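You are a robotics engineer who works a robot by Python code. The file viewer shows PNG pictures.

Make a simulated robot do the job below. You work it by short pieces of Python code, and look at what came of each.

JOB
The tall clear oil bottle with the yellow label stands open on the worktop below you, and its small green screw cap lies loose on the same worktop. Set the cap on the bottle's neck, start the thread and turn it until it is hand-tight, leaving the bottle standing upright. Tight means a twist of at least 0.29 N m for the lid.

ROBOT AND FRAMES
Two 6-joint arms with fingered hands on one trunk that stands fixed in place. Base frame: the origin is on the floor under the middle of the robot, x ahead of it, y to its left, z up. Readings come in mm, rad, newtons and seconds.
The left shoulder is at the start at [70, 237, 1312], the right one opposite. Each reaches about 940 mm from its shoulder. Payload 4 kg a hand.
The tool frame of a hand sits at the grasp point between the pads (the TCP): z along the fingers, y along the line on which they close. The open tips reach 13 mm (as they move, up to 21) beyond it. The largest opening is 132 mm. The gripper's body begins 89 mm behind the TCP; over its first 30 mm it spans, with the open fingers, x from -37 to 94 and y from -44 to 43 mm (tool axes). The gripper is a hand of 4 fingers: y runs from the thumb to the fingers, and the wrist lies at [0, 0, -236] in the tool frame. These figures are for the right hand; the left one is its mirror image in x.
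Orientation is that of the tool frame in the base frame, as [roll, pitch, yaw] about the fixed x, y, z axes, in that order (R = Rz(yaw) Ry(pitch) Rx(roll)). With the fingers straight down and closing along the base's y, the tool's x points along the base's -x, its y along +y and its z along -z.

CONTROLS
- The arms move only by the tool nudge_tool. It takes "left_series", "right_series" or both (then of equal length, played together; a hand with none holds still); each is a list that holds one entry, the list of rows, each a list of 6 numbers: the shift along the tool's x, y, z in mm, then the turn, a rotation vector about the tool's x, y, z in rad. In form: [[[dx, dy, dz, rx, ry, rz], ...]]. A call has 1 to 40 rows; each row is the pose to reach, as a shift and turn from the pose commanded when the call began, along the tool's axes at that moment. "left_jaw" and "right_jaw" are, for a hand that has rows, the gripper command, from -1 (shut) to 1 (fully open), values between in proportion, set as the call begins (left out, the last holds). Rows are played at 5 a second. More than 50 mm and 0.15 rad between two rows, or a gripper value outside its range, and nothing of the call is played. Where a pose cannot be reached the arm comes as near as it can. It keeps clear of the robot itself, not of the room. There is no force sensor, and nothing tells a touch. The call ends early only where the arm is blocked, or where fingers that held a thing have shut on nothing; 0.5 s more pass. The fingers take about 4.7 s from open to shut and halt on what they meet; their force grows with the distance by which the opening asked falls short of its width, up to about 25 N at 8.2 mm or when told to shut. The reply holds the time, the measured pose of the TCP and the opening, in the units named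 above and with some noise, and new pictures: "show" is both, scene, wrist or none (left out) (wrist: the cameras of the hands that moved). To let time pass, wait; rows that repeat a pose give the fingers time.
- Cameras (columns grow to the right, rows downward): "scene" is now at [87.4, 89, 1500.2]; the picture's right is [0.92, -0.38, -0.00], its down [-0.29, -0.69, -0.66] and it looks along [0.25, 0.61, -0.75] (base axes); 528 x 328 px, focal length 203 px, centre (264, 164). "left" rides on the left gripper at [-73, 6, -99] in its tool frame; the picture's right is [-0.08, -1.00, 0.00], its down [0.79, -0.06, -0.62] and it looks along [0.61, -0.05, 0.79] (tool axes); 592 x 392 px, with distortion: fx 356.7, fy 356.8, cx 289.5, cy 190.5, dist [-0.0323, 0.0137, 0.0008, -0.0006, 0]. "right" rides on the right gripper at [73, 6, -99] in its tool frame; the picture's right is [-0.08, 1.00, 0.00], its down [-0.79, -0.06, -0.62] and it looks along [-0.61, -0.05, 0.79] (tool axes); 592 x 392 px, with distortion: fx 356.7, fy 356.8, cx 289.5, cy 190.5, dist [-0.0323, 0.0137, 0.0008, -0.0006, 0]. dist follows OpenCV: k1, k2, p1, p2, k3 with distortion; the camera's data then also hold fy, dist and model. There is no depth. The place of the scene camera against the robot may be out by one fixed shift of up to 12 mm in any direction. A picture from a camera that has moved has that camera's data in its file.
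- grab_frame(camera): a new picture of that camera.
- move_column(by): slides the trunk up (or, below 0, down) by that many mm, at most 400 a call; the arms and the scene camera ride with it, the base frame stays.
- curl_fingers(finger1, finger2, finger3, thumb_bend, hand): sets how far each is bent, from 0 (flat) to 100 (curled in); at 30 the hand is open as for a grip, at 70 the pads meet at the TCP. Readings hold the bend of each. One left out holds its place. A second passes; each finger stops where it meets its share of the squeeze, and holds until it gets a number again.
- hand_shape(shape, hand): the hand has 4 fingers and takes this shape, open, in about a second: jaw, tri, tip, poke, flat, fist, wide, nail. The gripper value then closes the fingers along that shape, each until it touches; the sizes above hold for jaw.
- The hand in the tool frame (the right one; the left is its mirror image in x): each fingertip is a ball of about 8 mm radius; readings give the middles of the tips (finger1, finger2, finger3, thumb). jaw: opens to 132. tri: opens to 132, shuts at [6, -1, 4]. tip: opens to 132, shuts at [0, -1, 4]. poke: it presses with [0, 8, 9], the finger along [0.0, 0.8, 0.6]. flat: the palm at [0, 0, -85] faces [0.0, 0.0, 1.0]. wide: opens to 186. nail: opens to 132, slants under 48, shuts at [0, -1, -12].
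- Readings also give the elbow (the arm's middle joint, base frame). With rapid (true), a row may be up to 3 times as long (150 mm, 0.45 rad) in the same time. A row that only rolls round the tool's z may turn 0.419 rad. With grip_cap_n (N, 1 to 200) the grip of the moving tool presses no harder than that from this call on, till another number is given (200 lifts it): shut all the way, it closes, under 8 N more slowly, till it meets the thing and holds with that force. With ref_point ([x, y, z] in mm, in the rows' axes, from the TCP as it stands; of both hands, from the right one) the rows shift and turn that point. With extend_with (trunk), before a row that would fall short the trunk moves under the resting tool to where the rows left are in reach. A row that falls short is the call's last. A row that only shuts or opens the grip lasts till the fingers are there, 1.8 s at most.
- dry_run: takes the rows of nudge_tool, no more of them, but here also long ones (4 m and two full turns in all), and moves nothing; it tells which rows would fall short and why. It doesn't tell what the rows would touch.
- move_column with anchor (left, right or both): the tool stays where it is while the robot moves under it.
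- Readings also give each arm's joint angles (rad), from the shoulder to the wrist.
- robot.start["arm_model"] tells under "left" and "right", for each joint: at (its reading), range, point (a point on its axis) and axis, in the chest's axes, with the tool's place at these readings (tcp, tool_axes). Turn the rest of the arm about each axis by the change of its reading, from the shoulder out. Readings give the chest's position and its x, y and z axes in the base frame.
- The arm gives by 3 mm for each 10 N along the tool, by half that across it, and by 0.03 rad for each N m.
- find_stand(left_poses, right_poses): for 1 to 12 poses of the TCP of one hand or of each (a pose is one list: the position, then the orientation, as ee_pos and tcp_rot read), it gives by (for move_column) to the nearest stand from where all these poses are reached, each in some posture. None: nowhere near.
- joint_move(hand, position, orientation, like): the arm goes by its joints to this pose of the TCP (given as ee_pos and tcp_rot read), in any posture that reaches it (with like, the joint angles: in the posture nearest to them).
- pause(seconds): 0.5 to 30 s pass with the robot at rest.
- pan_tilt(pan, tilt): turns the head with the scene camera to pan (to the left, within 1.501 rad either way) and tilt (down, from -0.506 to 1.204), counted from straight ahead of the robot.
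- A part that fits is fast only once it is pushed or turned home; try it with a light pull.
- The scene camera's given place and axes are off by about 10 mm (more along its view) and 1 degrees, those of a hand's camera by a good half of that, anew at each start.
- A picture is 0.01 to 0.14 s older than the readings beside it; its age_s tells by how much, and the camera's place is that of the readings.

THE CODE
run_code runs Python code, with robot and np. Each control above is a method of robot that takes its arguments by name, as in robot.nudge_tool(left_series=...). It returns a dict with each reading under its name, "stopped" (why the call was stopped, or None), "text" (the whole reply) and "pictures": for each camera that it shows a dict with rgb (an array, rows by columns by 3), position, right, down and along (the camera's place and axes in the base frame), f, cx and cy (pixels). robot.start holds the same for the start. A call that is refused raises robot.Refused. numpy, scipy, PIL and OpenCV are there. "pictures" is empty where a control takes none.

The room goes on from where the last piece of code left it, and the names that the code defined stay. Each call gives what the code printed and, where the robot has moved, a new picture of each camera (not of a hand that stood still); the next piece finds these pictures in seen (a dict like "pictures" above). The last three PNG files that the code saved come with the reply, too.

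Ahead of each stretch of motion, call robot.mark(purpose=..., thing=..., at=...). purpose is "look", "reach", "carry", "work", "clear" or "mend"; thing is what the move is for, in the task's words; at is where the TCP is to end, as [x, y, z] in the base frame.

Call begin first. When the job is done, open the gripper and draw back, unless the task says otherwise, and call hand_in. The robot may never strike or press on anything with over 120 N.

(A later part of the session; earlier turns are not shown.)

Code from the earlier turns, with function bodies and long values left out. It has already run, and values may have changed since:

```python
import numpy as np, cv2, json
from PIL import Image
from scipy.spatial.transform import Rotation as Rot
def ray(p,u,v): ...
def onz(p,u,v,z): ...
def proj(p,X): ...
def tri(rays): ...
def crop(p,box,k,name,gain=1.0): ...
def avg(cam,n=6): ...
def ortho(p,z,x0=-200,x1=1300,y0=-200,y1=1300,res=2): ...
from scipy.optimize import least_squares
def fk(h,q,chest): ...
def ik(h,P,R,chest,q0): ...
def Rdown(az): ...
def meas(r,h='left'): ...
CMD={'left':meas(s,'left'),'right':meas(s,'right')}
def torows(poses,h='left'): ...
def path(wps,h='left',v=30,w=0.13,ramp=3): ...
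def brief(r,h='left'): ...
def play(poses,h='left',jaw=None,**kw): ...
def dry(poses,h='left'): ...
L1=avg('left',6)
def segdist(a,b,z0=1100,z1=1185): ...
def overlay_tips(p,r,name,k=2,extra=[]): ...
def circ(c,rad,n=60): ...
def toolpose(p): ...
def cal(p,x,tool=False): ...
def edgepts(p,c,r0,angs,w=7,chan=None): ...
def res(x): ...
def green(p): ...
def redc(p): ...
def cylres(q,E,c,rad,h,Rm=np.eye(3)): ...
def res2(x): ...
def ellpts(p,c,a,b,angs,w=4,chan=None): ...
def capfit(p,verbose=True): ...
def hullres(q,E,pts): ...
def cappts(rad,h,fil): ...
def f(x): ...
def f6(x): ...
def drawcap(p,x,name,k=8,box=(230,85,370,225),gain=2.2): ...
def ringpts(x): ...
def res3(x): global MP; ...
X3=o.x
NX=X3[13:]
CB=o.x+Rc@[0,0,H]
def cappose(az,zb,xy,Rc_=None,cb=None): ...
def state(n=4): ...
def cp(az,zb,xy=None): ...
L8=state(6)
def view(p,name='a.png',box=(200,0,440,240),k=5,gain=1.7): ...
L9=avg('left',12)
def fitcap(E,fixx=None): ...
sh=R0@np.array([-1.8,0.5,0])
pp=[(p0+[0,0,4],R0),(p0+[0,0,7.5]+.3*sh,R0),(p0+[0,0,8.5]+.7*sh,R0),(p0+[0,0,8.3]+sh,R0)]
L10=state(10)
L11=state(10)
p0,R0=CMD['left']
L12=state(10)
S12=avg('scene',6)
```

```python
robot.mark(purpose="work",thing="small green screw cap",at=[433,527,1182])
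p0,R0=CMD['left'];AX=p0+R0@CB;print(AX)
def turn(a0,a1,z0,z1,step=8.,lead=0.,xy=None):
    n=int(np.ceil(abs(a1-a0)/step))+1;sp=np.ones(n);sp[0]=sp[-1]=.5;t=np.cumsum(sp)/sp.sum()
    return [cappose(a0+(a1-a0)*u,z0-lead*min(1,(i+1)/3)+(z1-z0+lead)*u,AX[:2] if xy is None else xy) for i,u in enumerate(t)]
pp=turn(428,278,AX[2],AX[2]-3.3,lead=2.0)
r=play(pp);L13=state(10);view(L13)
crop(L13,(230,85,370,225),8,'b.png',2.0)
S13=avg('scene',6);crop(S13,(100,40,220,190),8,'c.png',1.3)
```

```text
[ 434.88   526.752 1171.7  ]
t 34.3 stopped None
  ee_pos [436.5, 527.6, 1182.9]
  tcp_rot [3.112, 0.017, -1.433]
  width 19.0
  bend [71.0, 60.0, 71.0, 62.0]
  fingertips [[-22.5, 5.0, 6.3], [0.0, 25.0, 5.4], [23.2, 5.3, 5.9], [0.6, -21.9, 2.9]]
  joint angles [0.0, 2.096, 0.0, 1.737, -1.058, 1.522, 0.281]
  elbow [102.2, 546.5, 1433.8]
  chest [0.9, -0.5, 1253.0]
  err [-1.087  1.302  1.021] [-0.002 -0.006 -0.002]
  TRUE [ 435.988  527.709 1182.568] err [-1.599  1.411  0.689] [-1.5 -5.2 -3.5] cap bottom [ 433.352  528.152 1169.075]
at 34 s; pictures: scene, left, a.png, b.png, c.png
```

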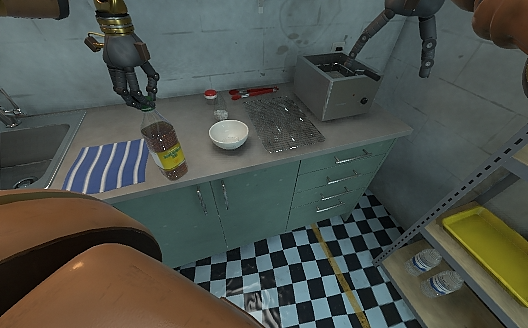

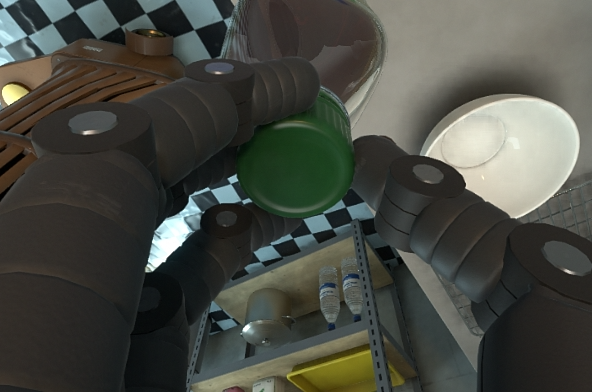

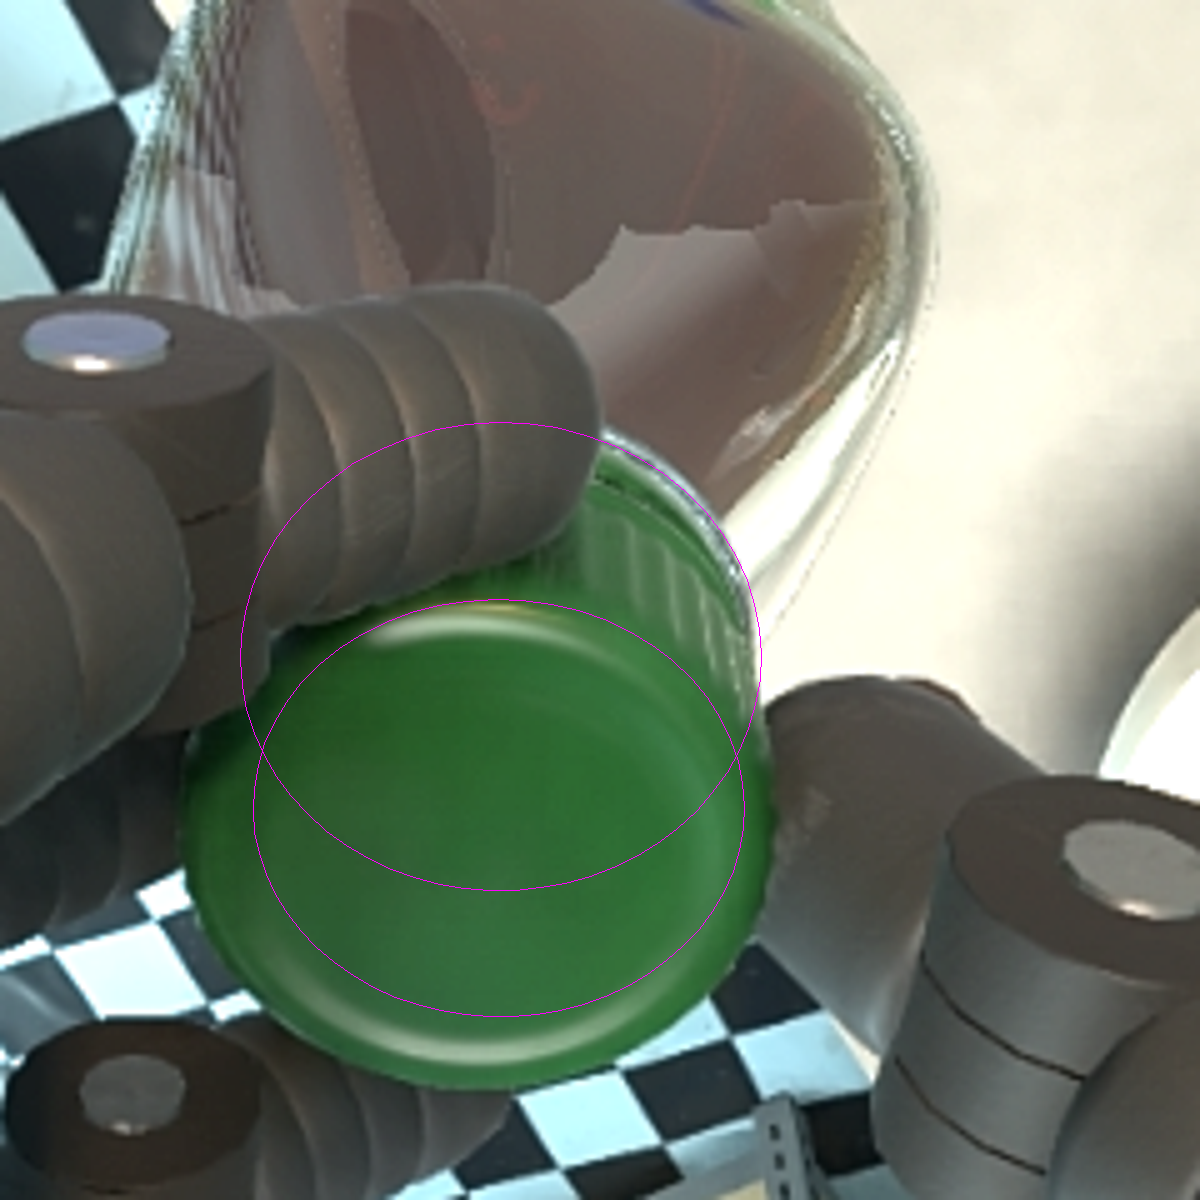

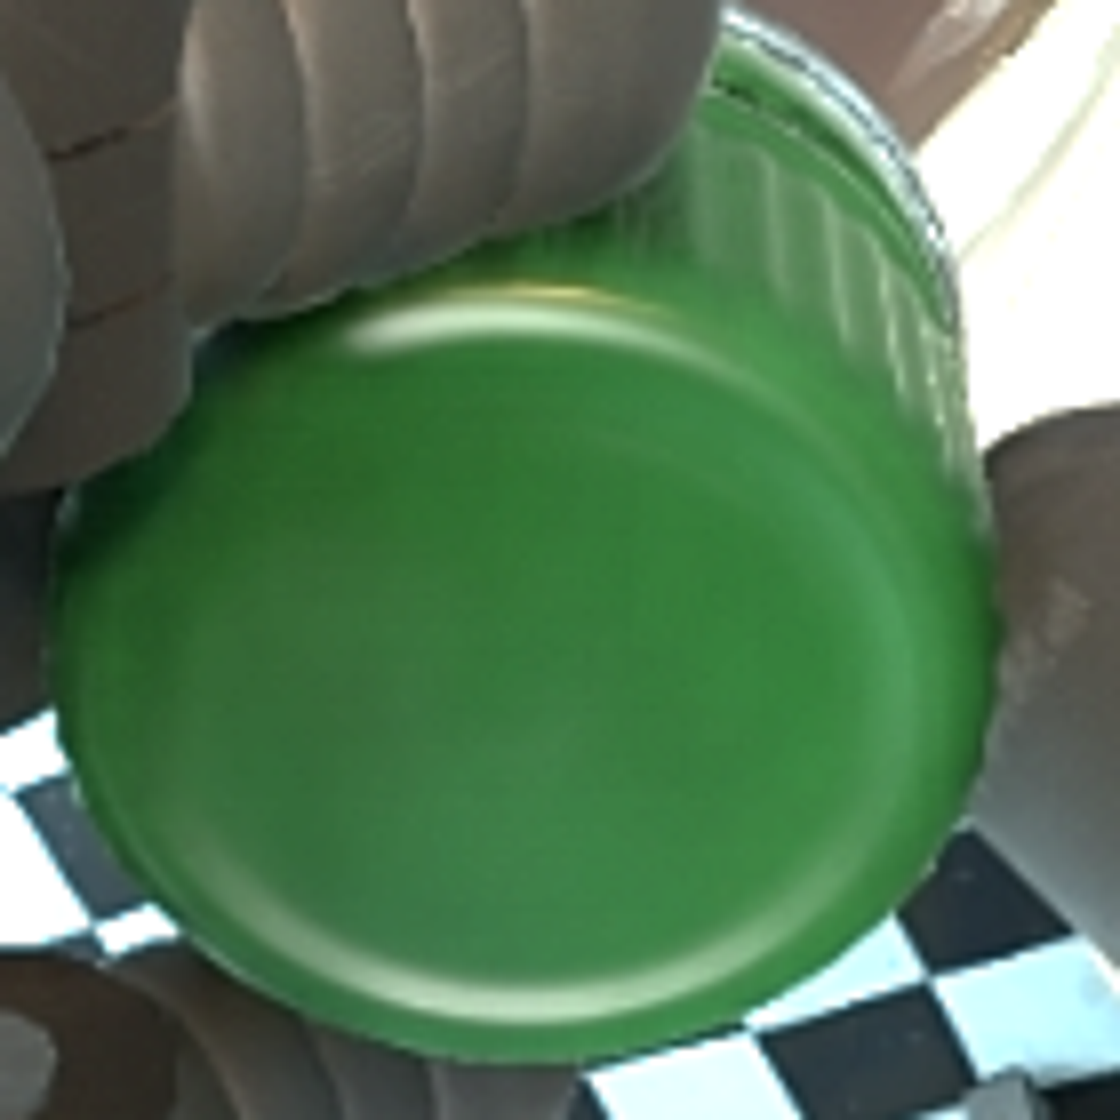

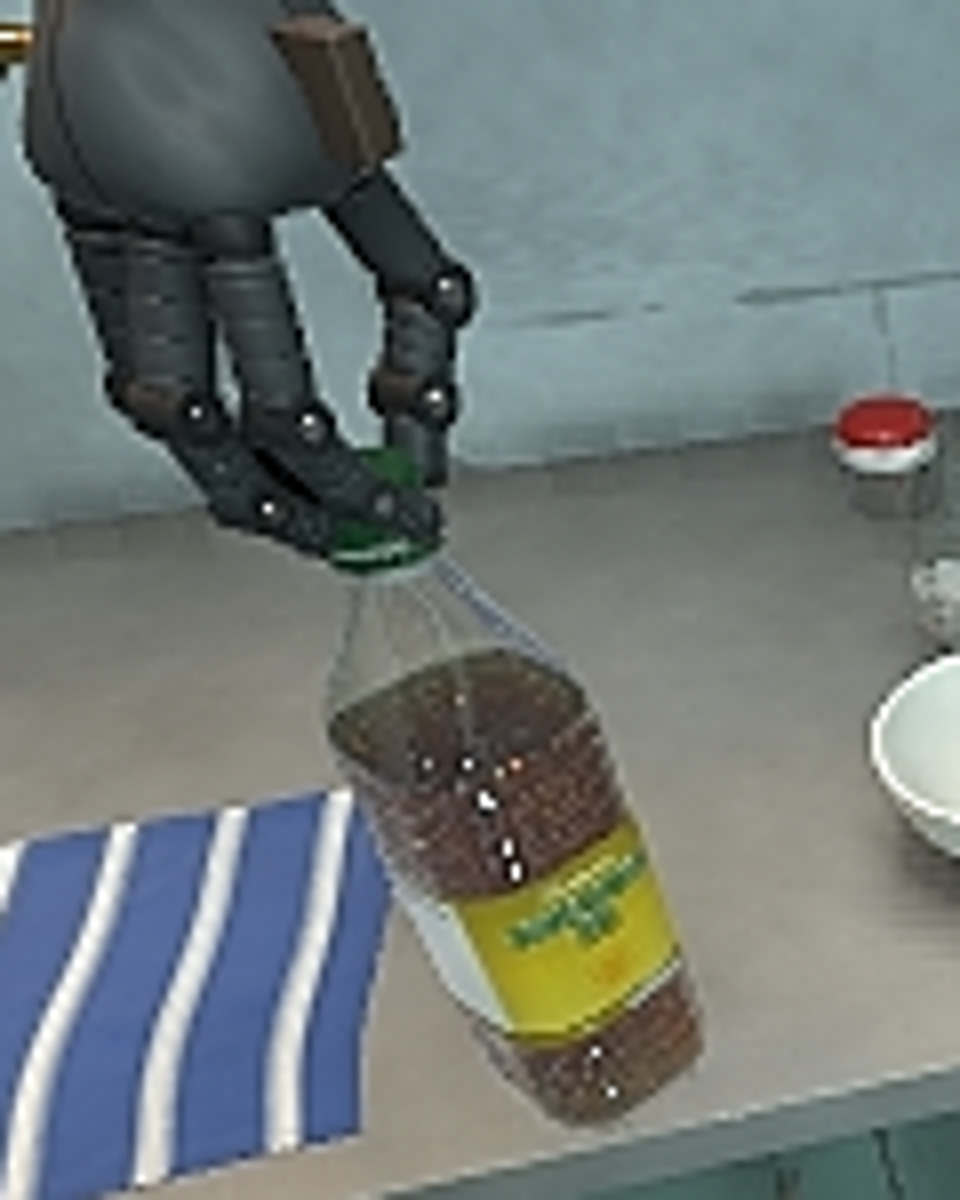

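```python
ZB=AX[2]-3.3
pp=turn(278,168,ZB,ZB-5.2,lead=4.0);ZB-=5.2
r=play(pp);L14=state(10);view(L14)
crop(L14,(230,85,370,225),8,'b.png',2.0)
S14=avg('scene',6);crop(S14,(100,40,220,190),8,'c.png',1.3)
```

```text
t 37.8 stopped None
  ee_pos [429.7, 523.5, 1181.7]
  tcp_rot [3.108, 0.02, 2.932]
  width 19.4
  bend [71.0, 60.0, 71.0, 62.0]
  fingertips [[-23.0, 4.9, 3.6], [0.0, 24.9, 4.2], [23.8, 5.1, 3.4], [0.6, -21.9, 2.9]]
  joint angles [0.108, 1.991, 0.0, 1.808, -1.169, 1.56, -1.564]
  elbow [87.4, 566.4, 1398.4]
  chest [-0.9, -0.4, 1252.4]
  err [-3.827 -0.864  5.021] [-0.001  0.     0.   ]
  TRUE [ 429.707  522.335 1181.261] err [-3.82  -2.029  4.581] [-2.1 -0.2 -0.1] cap bottom [ 431.062  524.694 1167.777]
at 38 s; pictures: scene, left, a.png, b.png, c.png
```

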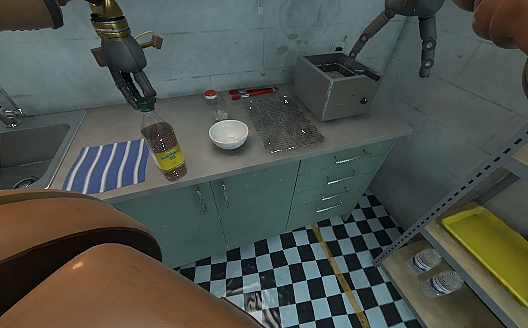

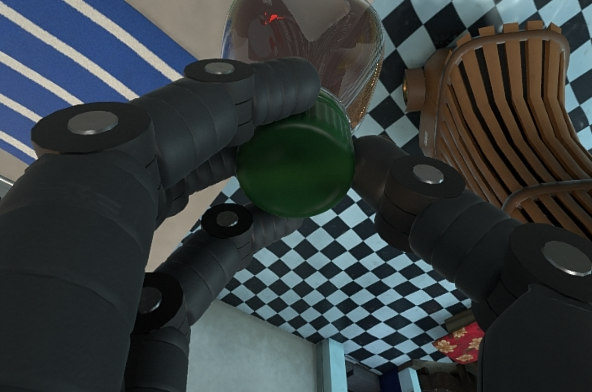

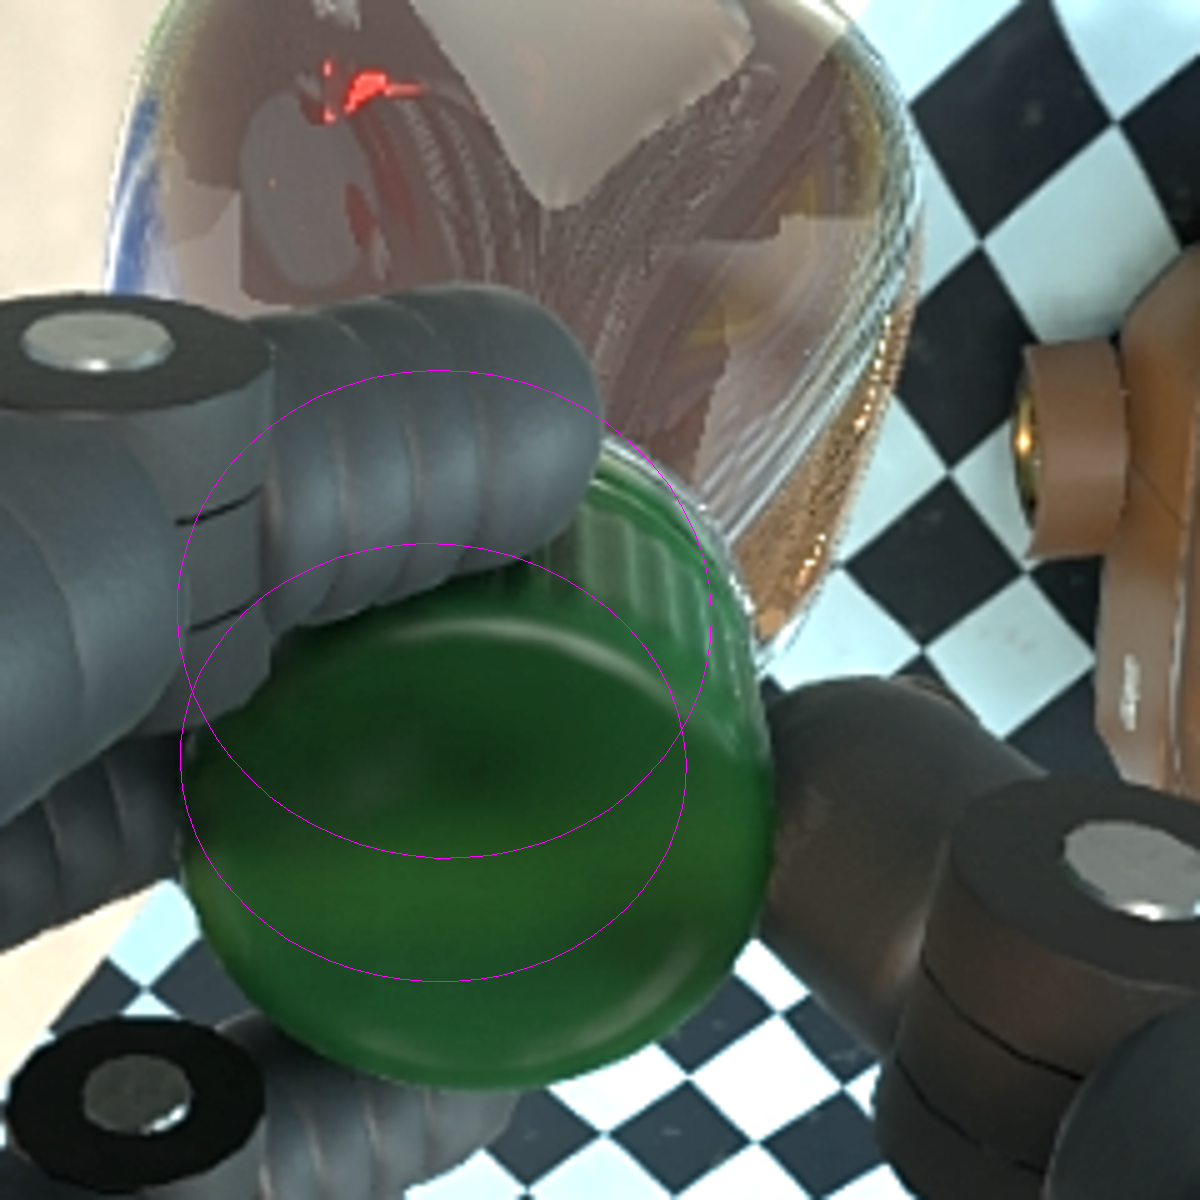

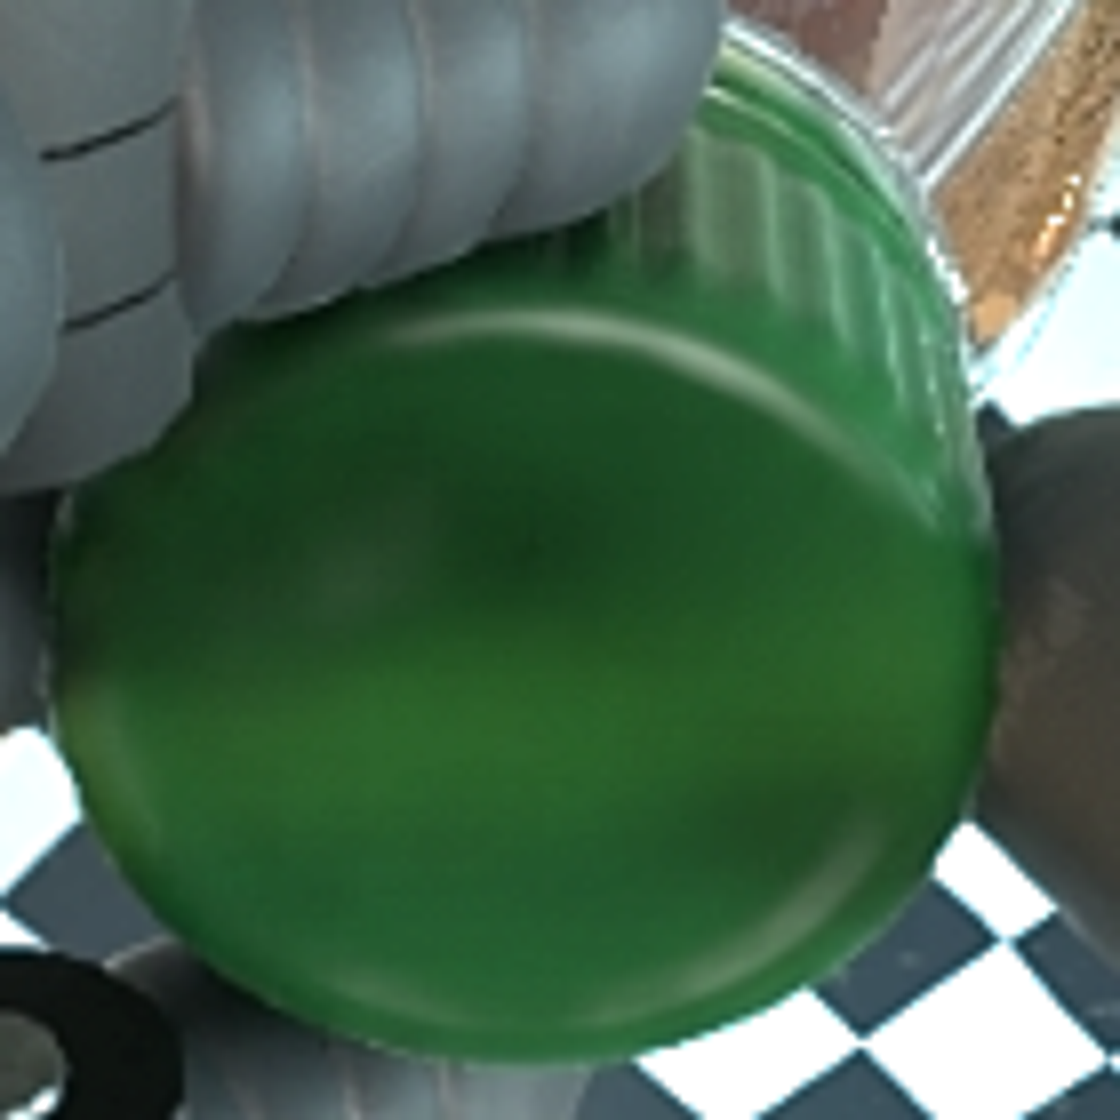

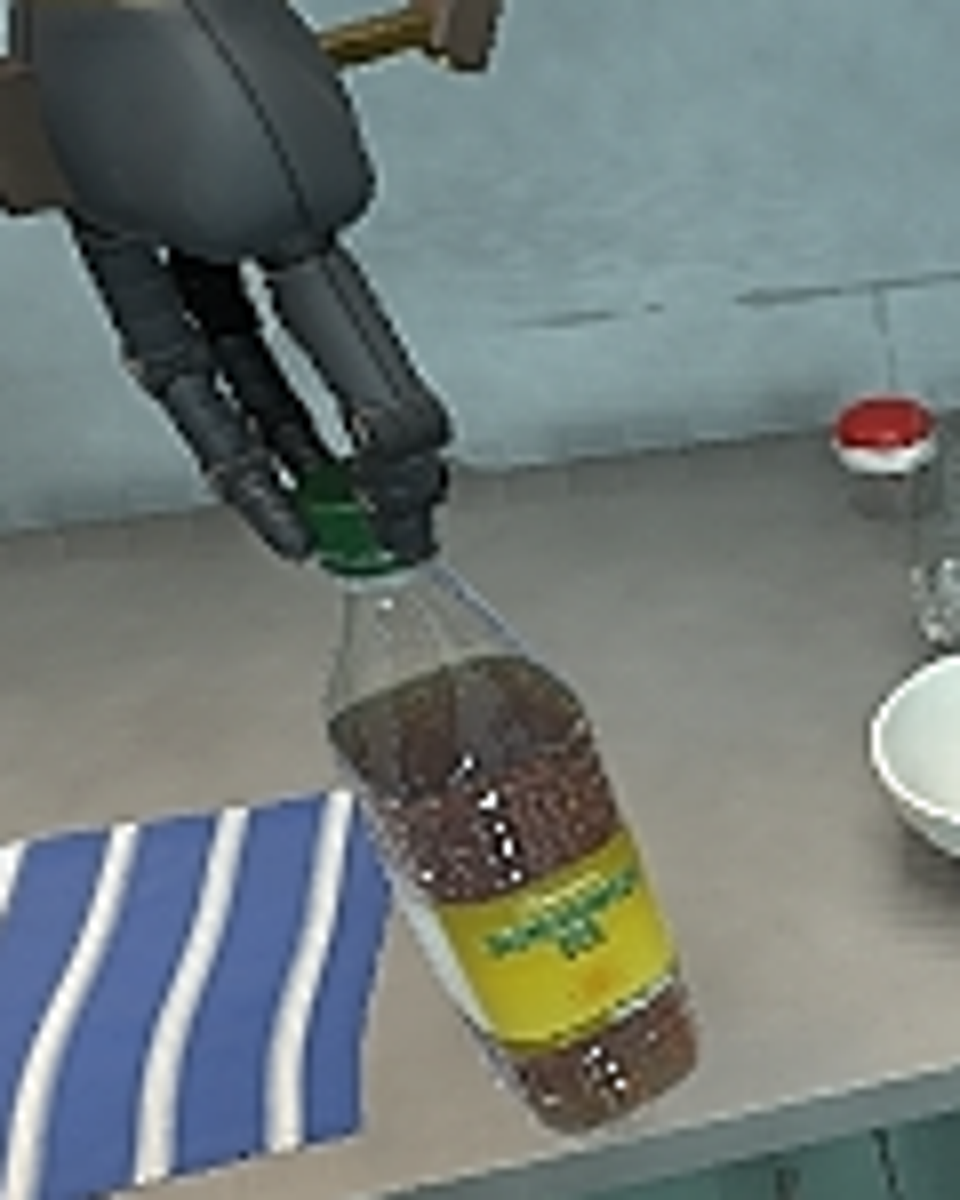

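```python
old=AX[:2].copy();AX[:2]+=[2.2,1.6]
pp=[cappose(168,ZB-1.3,(old+AX[:2])/2),cappose(167,ZB-2.6,AX[:2])]+turn(167,94,ZB-3.5,ZB-4.5,step=7);ZB-=4.5
print(ik('left',*pp[-1],np.array(r['chest position']),r['left_joint angles']))
r=play(pp,show='wrist');L15a=r['pictures']['left'];L15=state(10);view(L15)
crop(L15,(230,85,370,225),8,'b.png',2.0)
S15=avg('scene',6);crop(S15,(100,40,220,190),8,'c.png',1.3)
```

```text
(array([ 0.109,  1.942,  0.   ,  1.778, -1.176,  1.565, -2.878]), np.float64(2.408673829360739e-13))
t 40.8 stopped None
  ee_pos [432.7, 528.5, 1180.7]
  tcp_rot [3.098, 0.016, 1.653]
  width 19.5
  bend [71.0, 59.0, 72.0, 62.0]
  fingertips [[-23.2, 5.6, 4.5], [0.2, 26.2, 5.4], [22.7, 4.5, 3.4], [0.0, -21.2, 2.3]]
  joint angles [0.134, 1.937, 0.0, 1.78, -1.18, 1.585, -2.862]
  elbow [84.4, 571.5, 1383.8]
  chest [-1.0, -1.2, 1251.2]
  err [-1.711 -0.494  8.521] [ 0.005 -0.008  0.013]
  TRUE [ 430.86   527.437 1180.39 ] err [-3.551 -1.557  8.211] [ 3.4 -6.4 12.6] cap bottom [ 433.623  526.875 1166.927]
at 41 s; pictures: scene, left, a.png, b.png, c.png
```

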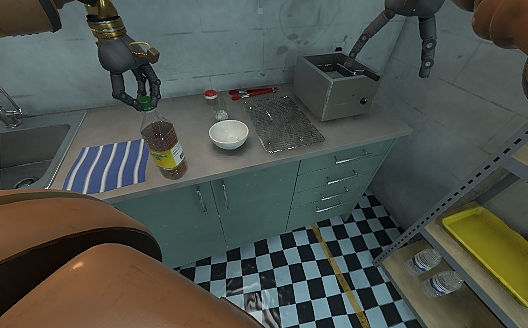

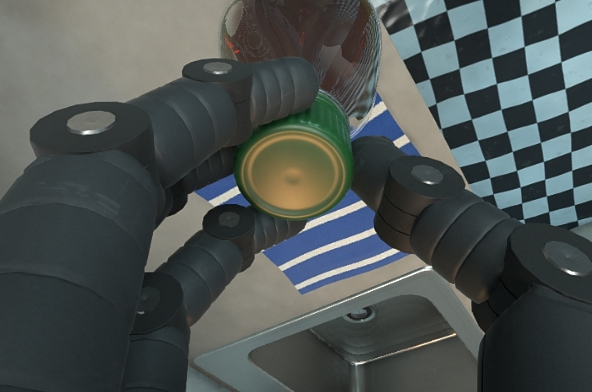

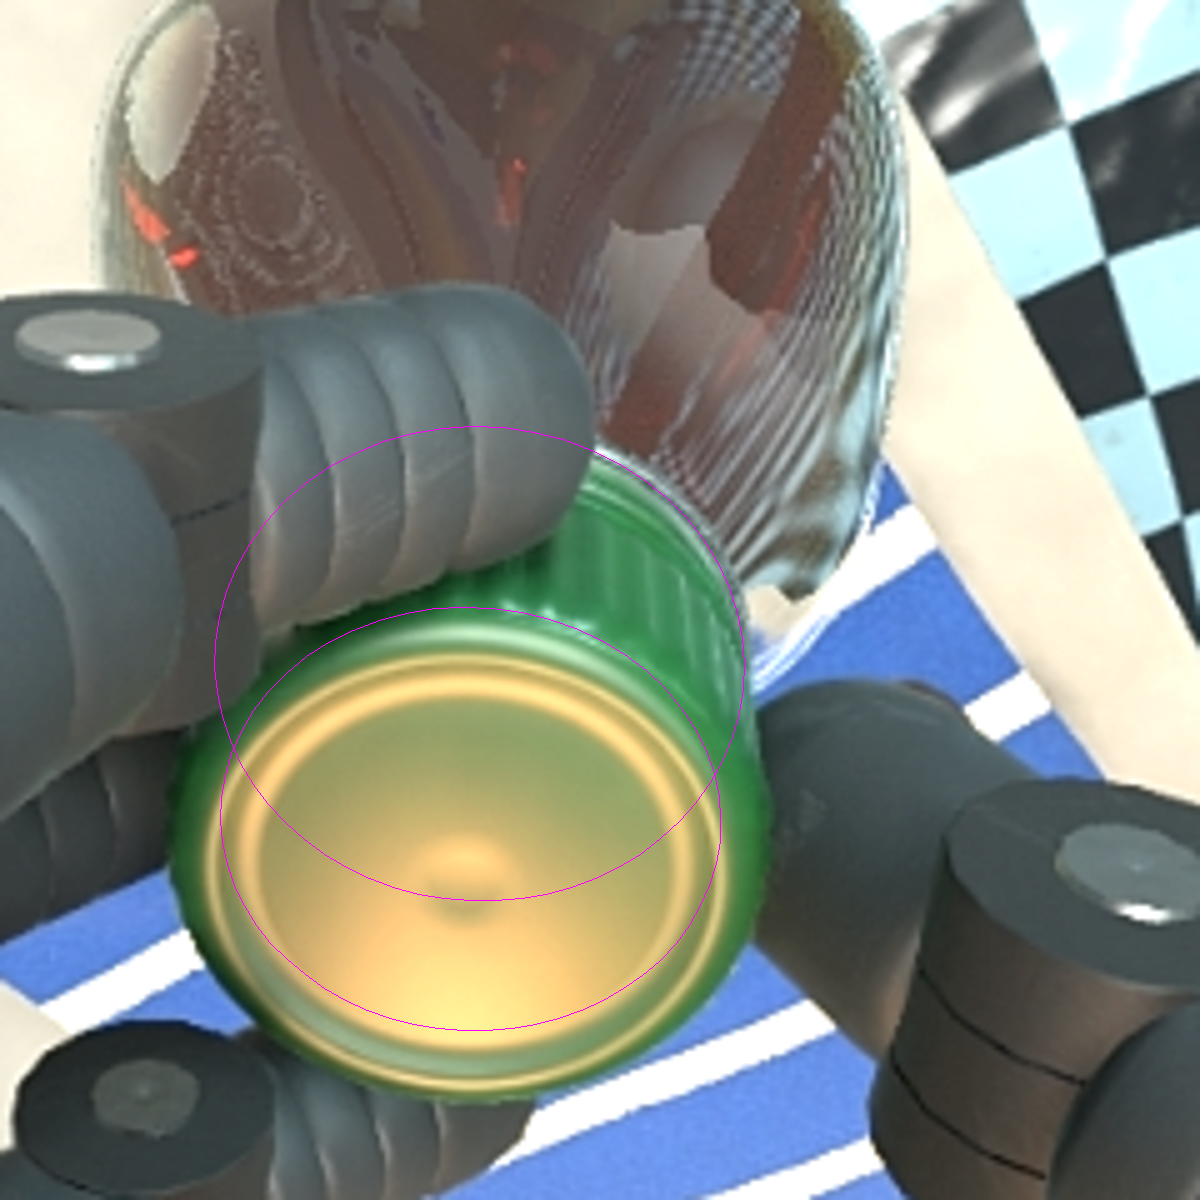

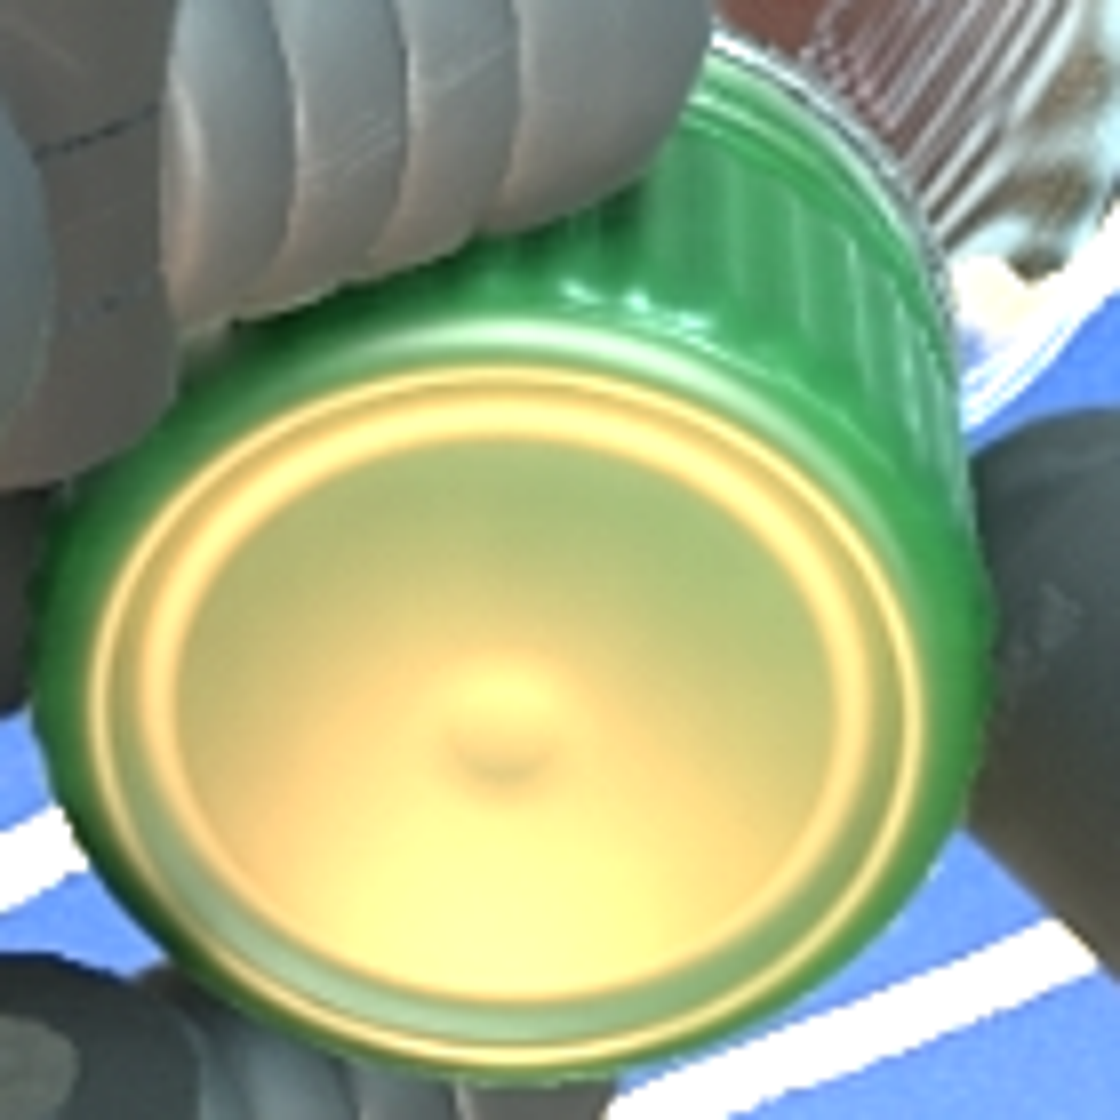

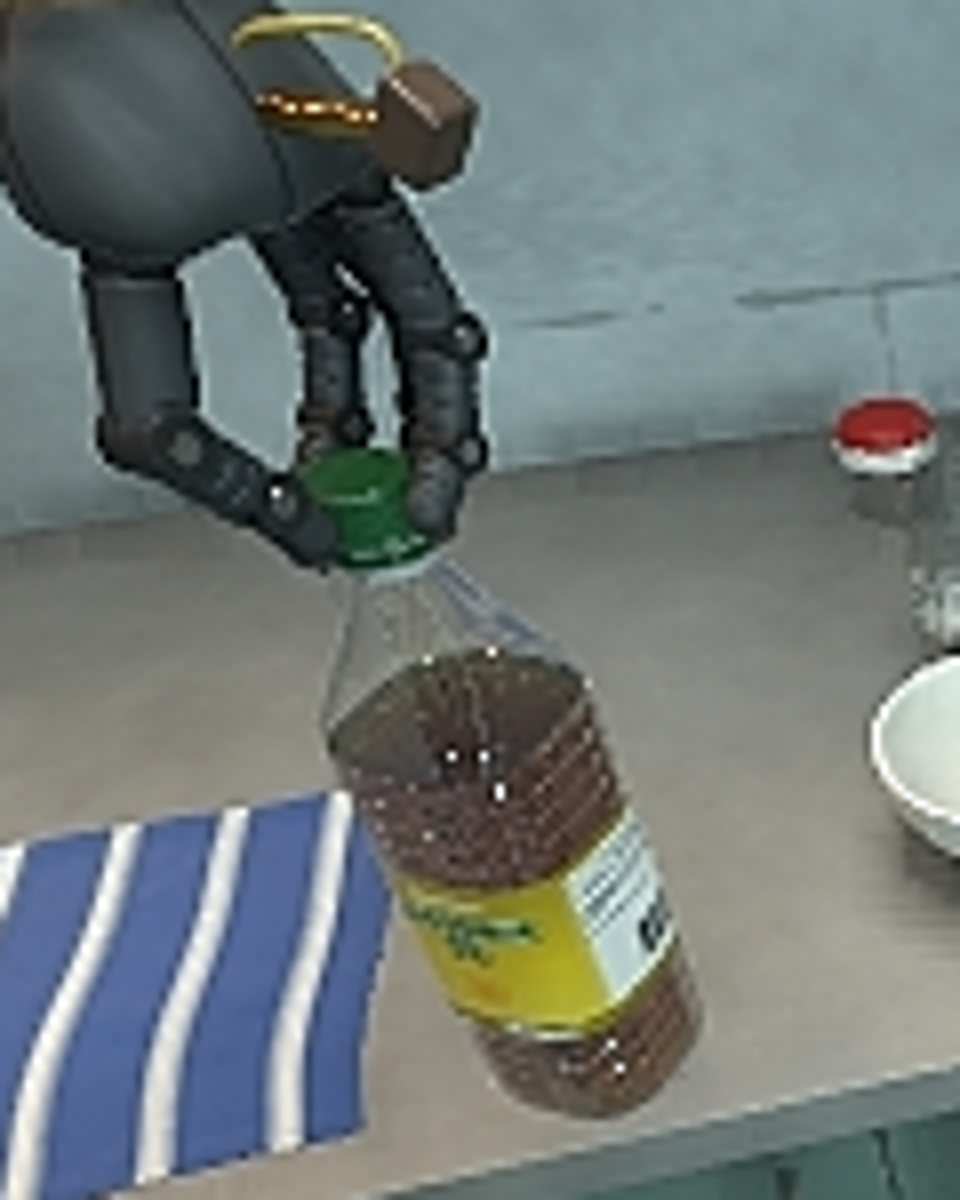

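```python
print(r['chest axes'])
pp=[cappose(94,ZB-1.7,AX[:2]),cappose(93.5,ZB-3.3,AX[:2]),cappose(92,ZB-3.8,AX[:2]),cappose(90.2,ZB-3.8,AX[:2]),cappose(88.6,ZB-3.8,AX[:2])]
t=robot.dry_run(left_series=[torows(pp)])['text'];print(t)
if 'every row is in reach' in t:
    ZB-=3.8
    r=play(pp);print(r['chest axes']);L16=state(10);view(L16)
    print(ik('left',*pp[-1],np.array(r['chest position']),r['left_joint angles']))
    crop(L16,(230,85,370,225),8,'b.png',2.0)
    S16=avg('scene',6);crop(S16,(100,40,220,190),8,'c.png',1.3)
```

```text
[[1.0, -0.0001, 0.0013], [0.0001, 1.0, 0.0017], [-0.0013, -0.0017, 1.0]]
every row is in reach
left fingertips at the last pose, as now bent (base frame): [[439.0, 507.0, 1163.0], [460.0, 529.0, 1163.0], [438.0, 553.0, 1164.0], [413.0, 530.0, 1165.0]]
t 42.0 stopped None
  ee_pos [431.5, 528.5, 1179.5]
  tcp_rot [3.097, 0.012, 1.558]
  width 20.0
  bend [72.0, 59.0, 72.0, 62.0]
  fingertips [[-23.4, 3.5, 4.4], [0.2, 26.2, 5.4], [22.7, 4.5, 3.4], [0.0, -21.2, 2.3]]
  joint angles [0.138, 1.93, 0.0, 1.782, -1.189, 1.587, -2.957]
  elbow [83.7, 570.3, 1381.5]
  chest [-2.0, -2.1, 1251.4]
  err [-2.983 -0.743 11.121] [ 0.008 -0.01   0.012]
[[1.0, -0.0001, 0.002], [0.0001, 1.0, 0.0021], [-0.002, -0.0021, 1.0]]
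  TRUE [ 430.38   526.342 1178.712] err [-4.104 -2.901 10.333] [  8.7 -12.1  11.9] cap bottom [ 433.15   525.6   1165.259]
(array([ 0.101,  1.939,  0.   ,  1.771, -1.176,  1.561, -2.98 ]), np.float64(1.344483891053622e-13))
at 42 s; pictures: scene, left, a.png, b.png, c.png
```

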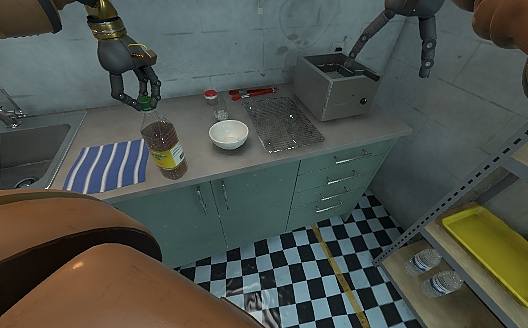

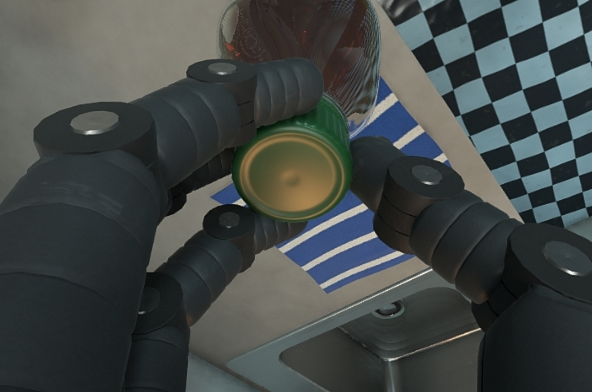

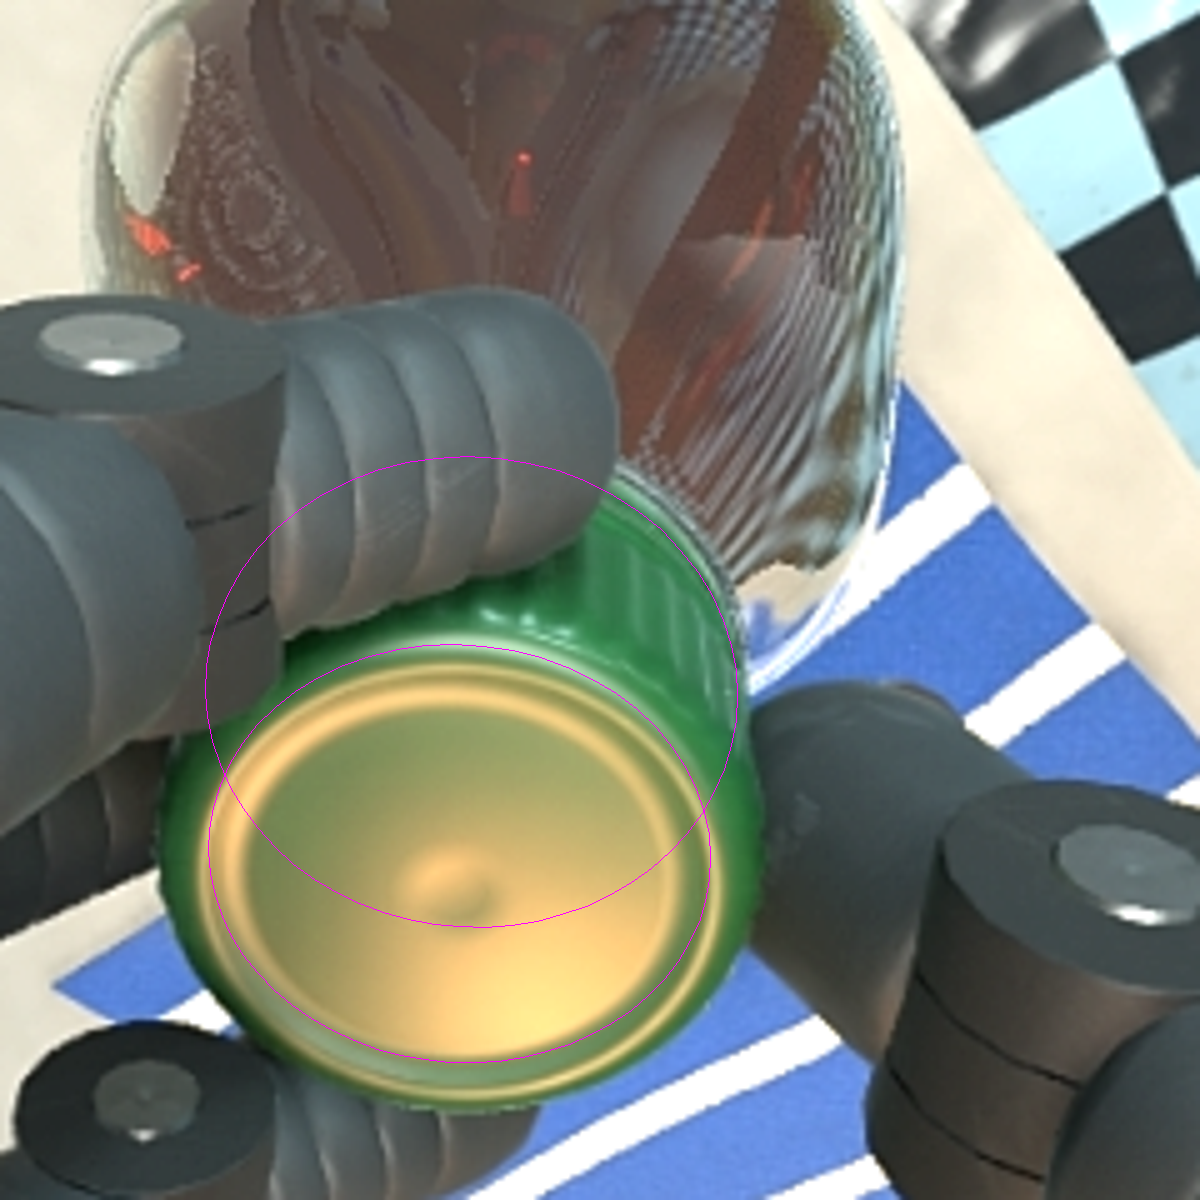

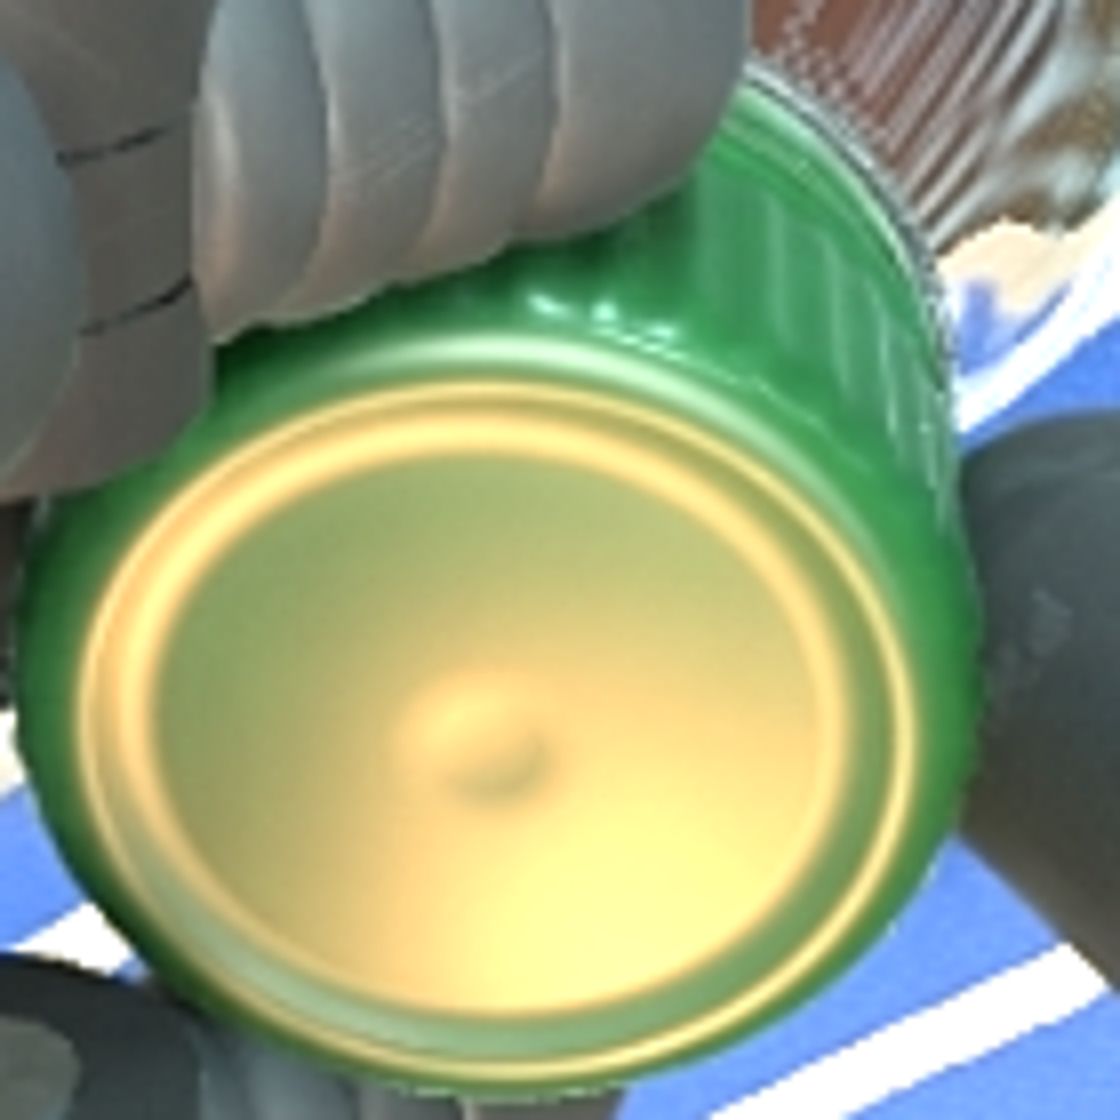

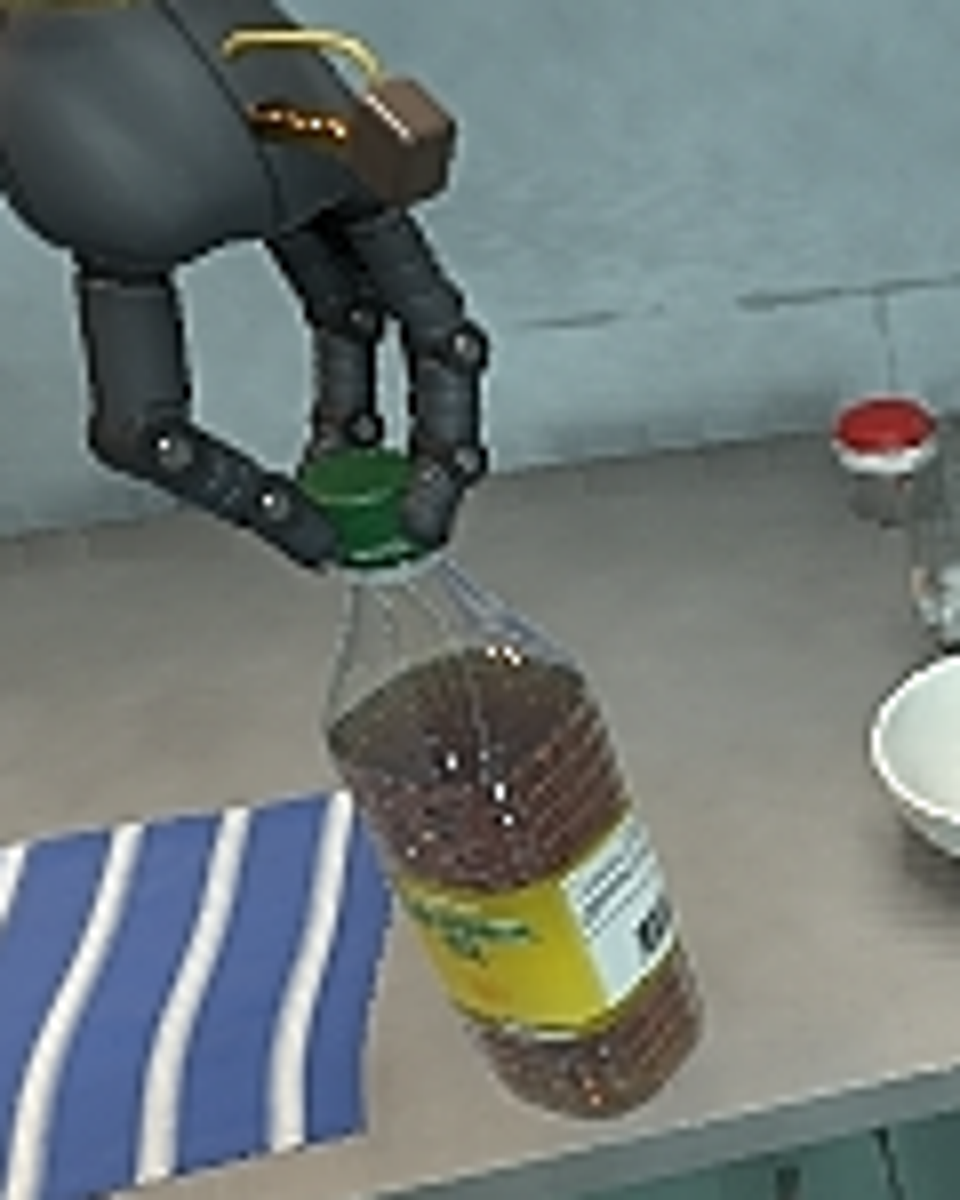

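```python
q1=cal(L1,X3);e0=onz(q1,186,0,911);e1=onz(q1,283,391,911);ed=(e1-e0)/np.linalg.norm(e1-e0);en=np.array([-ed[1],ed[0],0]);print('edge',e0,e1,en,'bottle inside',(np.r_[NX[:2],911]-e0)@en)
def relpose(A,Bp,polys):
    qa=cal(A,X3);qb=cal(Bp,X3);ga=cv2.cvtColor(A['rgb'],cv2.COLOR_RGB2GRAY);gb=cv2.cvtColor(Bp['rgb'],cv2.COLOR_RGB2GRAY)
    Xs=[];Us=[]
    for poly,z in polys:
        m=np.zeros_like(ga);cv2.fillPoly(m,[np.array(poly,np.int32)],255)
        c=cv2.goodFeaturesToTrack(ga,40,.15,8,mask=m)
        if c is None: continue
        X=np.array([onz(qa,*u,z) for u in c[:,0]]);g=proj(qb,X).astype(np.float32)[:,None].copy()
        n,st,er=cv2.calcOpticalFlowPyrLK(ga,gb,c,g,winSize=(11,11),maxLevel=0,flags=cv2.OPTFLOW_USE_INITIAL_FLOW)
        k=(st[:,0]==1)&(er[:,0]<8);Xs+=list(X[k]);Us+=list(n[k,0])
    Xs=np.array(Xs);Us=np.array(Us);P,R=toolpose(Bp)
    def f(x):
        q=dict(qb);M=Rot.from_rotvec(x[3:]).as_matrix();q['position']=P+x[:3]+M@(qb['position']-P)
        for k in('right','down','along'):q[k]=M@qb[k]
        return np.r_[((proj(q,Xs)-Us)/.1).ravel(),x[:3]/1.0,x[3:]/.003]
    o=least_squares(f,np.zeros(6),x_scale=[1,1,1,.002,.002,.002],loss='soft_l1')
    Pa,Ra=toolpose(A);Rb=Rot.from_rotvec(o.x[3:]).as_matrix()@R
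    print(len(Xs),'dP',P+o.x[:3]-Pa,'dR mrad',(1000*Rot.from_matrix(Rb@Ra.T).as_rotvec()).round(2),'sd',(np.sqrt(np.diag(np.linalg.inv(o.jac.T@o.jac)))[3:]*1000).round(2),np.median(np.abs(o.fun)).round(2))
pl=[([(440,6),(586,6),(586,85)],0),([(388,35),(570,140),(490,225),(470,200),(470,160),(388,125)],912),([(345,365),(420,285),(440,300),(380,380)],912)]
print('loaded->unloaded');relpose(L9,L10,pl);relpose(L9,L8,pl);relpose(L9,L11,pl)
pl2=[([(415,30),(586,10),(586,200),(500,200)],0),([(270,255),(300,300),(400,258),(380,225),(320,235)],912),([(190,355),(420,268),(425,280),(205,380)],912)]
print('L15->L16 cmd',-np.radians(5.4)*1000);relpose(L15,L16,pl2)
ims=[Image.fromarray(np.clip(p['rgb']*1.4,0,255).astype(np.uint8)).crop((140,125,195,185)).resize((385,420),Image.BICUBIC) for p in(S12,S13,S14,S15,S16)]
Image.fromarray(np.hstack(ims)).save('a.png')
```

```text
edge [300.443 590.793 911.   ] [1058.526 -169.277  911.   ] [0.708 0.706 0.   ] bottle inside 50.007745673608355
loaded->unloaded
21 dP [ 0.854 -1.97   0.977] dR mrad [ 1.32  4.61 -2.6 ] sd [0.18 0.15 0.21] 0.54
20 dP [ 1.3   -1.715  4.412] dR mrad [ 0.53  3.96 -2.05] sd [0.18 0.15 0.19] 0.46
21 dP [-0.389 -1.328 -4.866] dR mrad [ 1.01  4.54 -1.83] sd [0.2  0.16 0.25] 0.57
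L15->L16 cmd -94.2477796076938
6 dP [-0.615  6.838 -1.241] dR mrad [ -1.64  -1.65 -98.14] sd [1.73 0.58 1.66] 1.42
at 42 s; pictures: a.png
```

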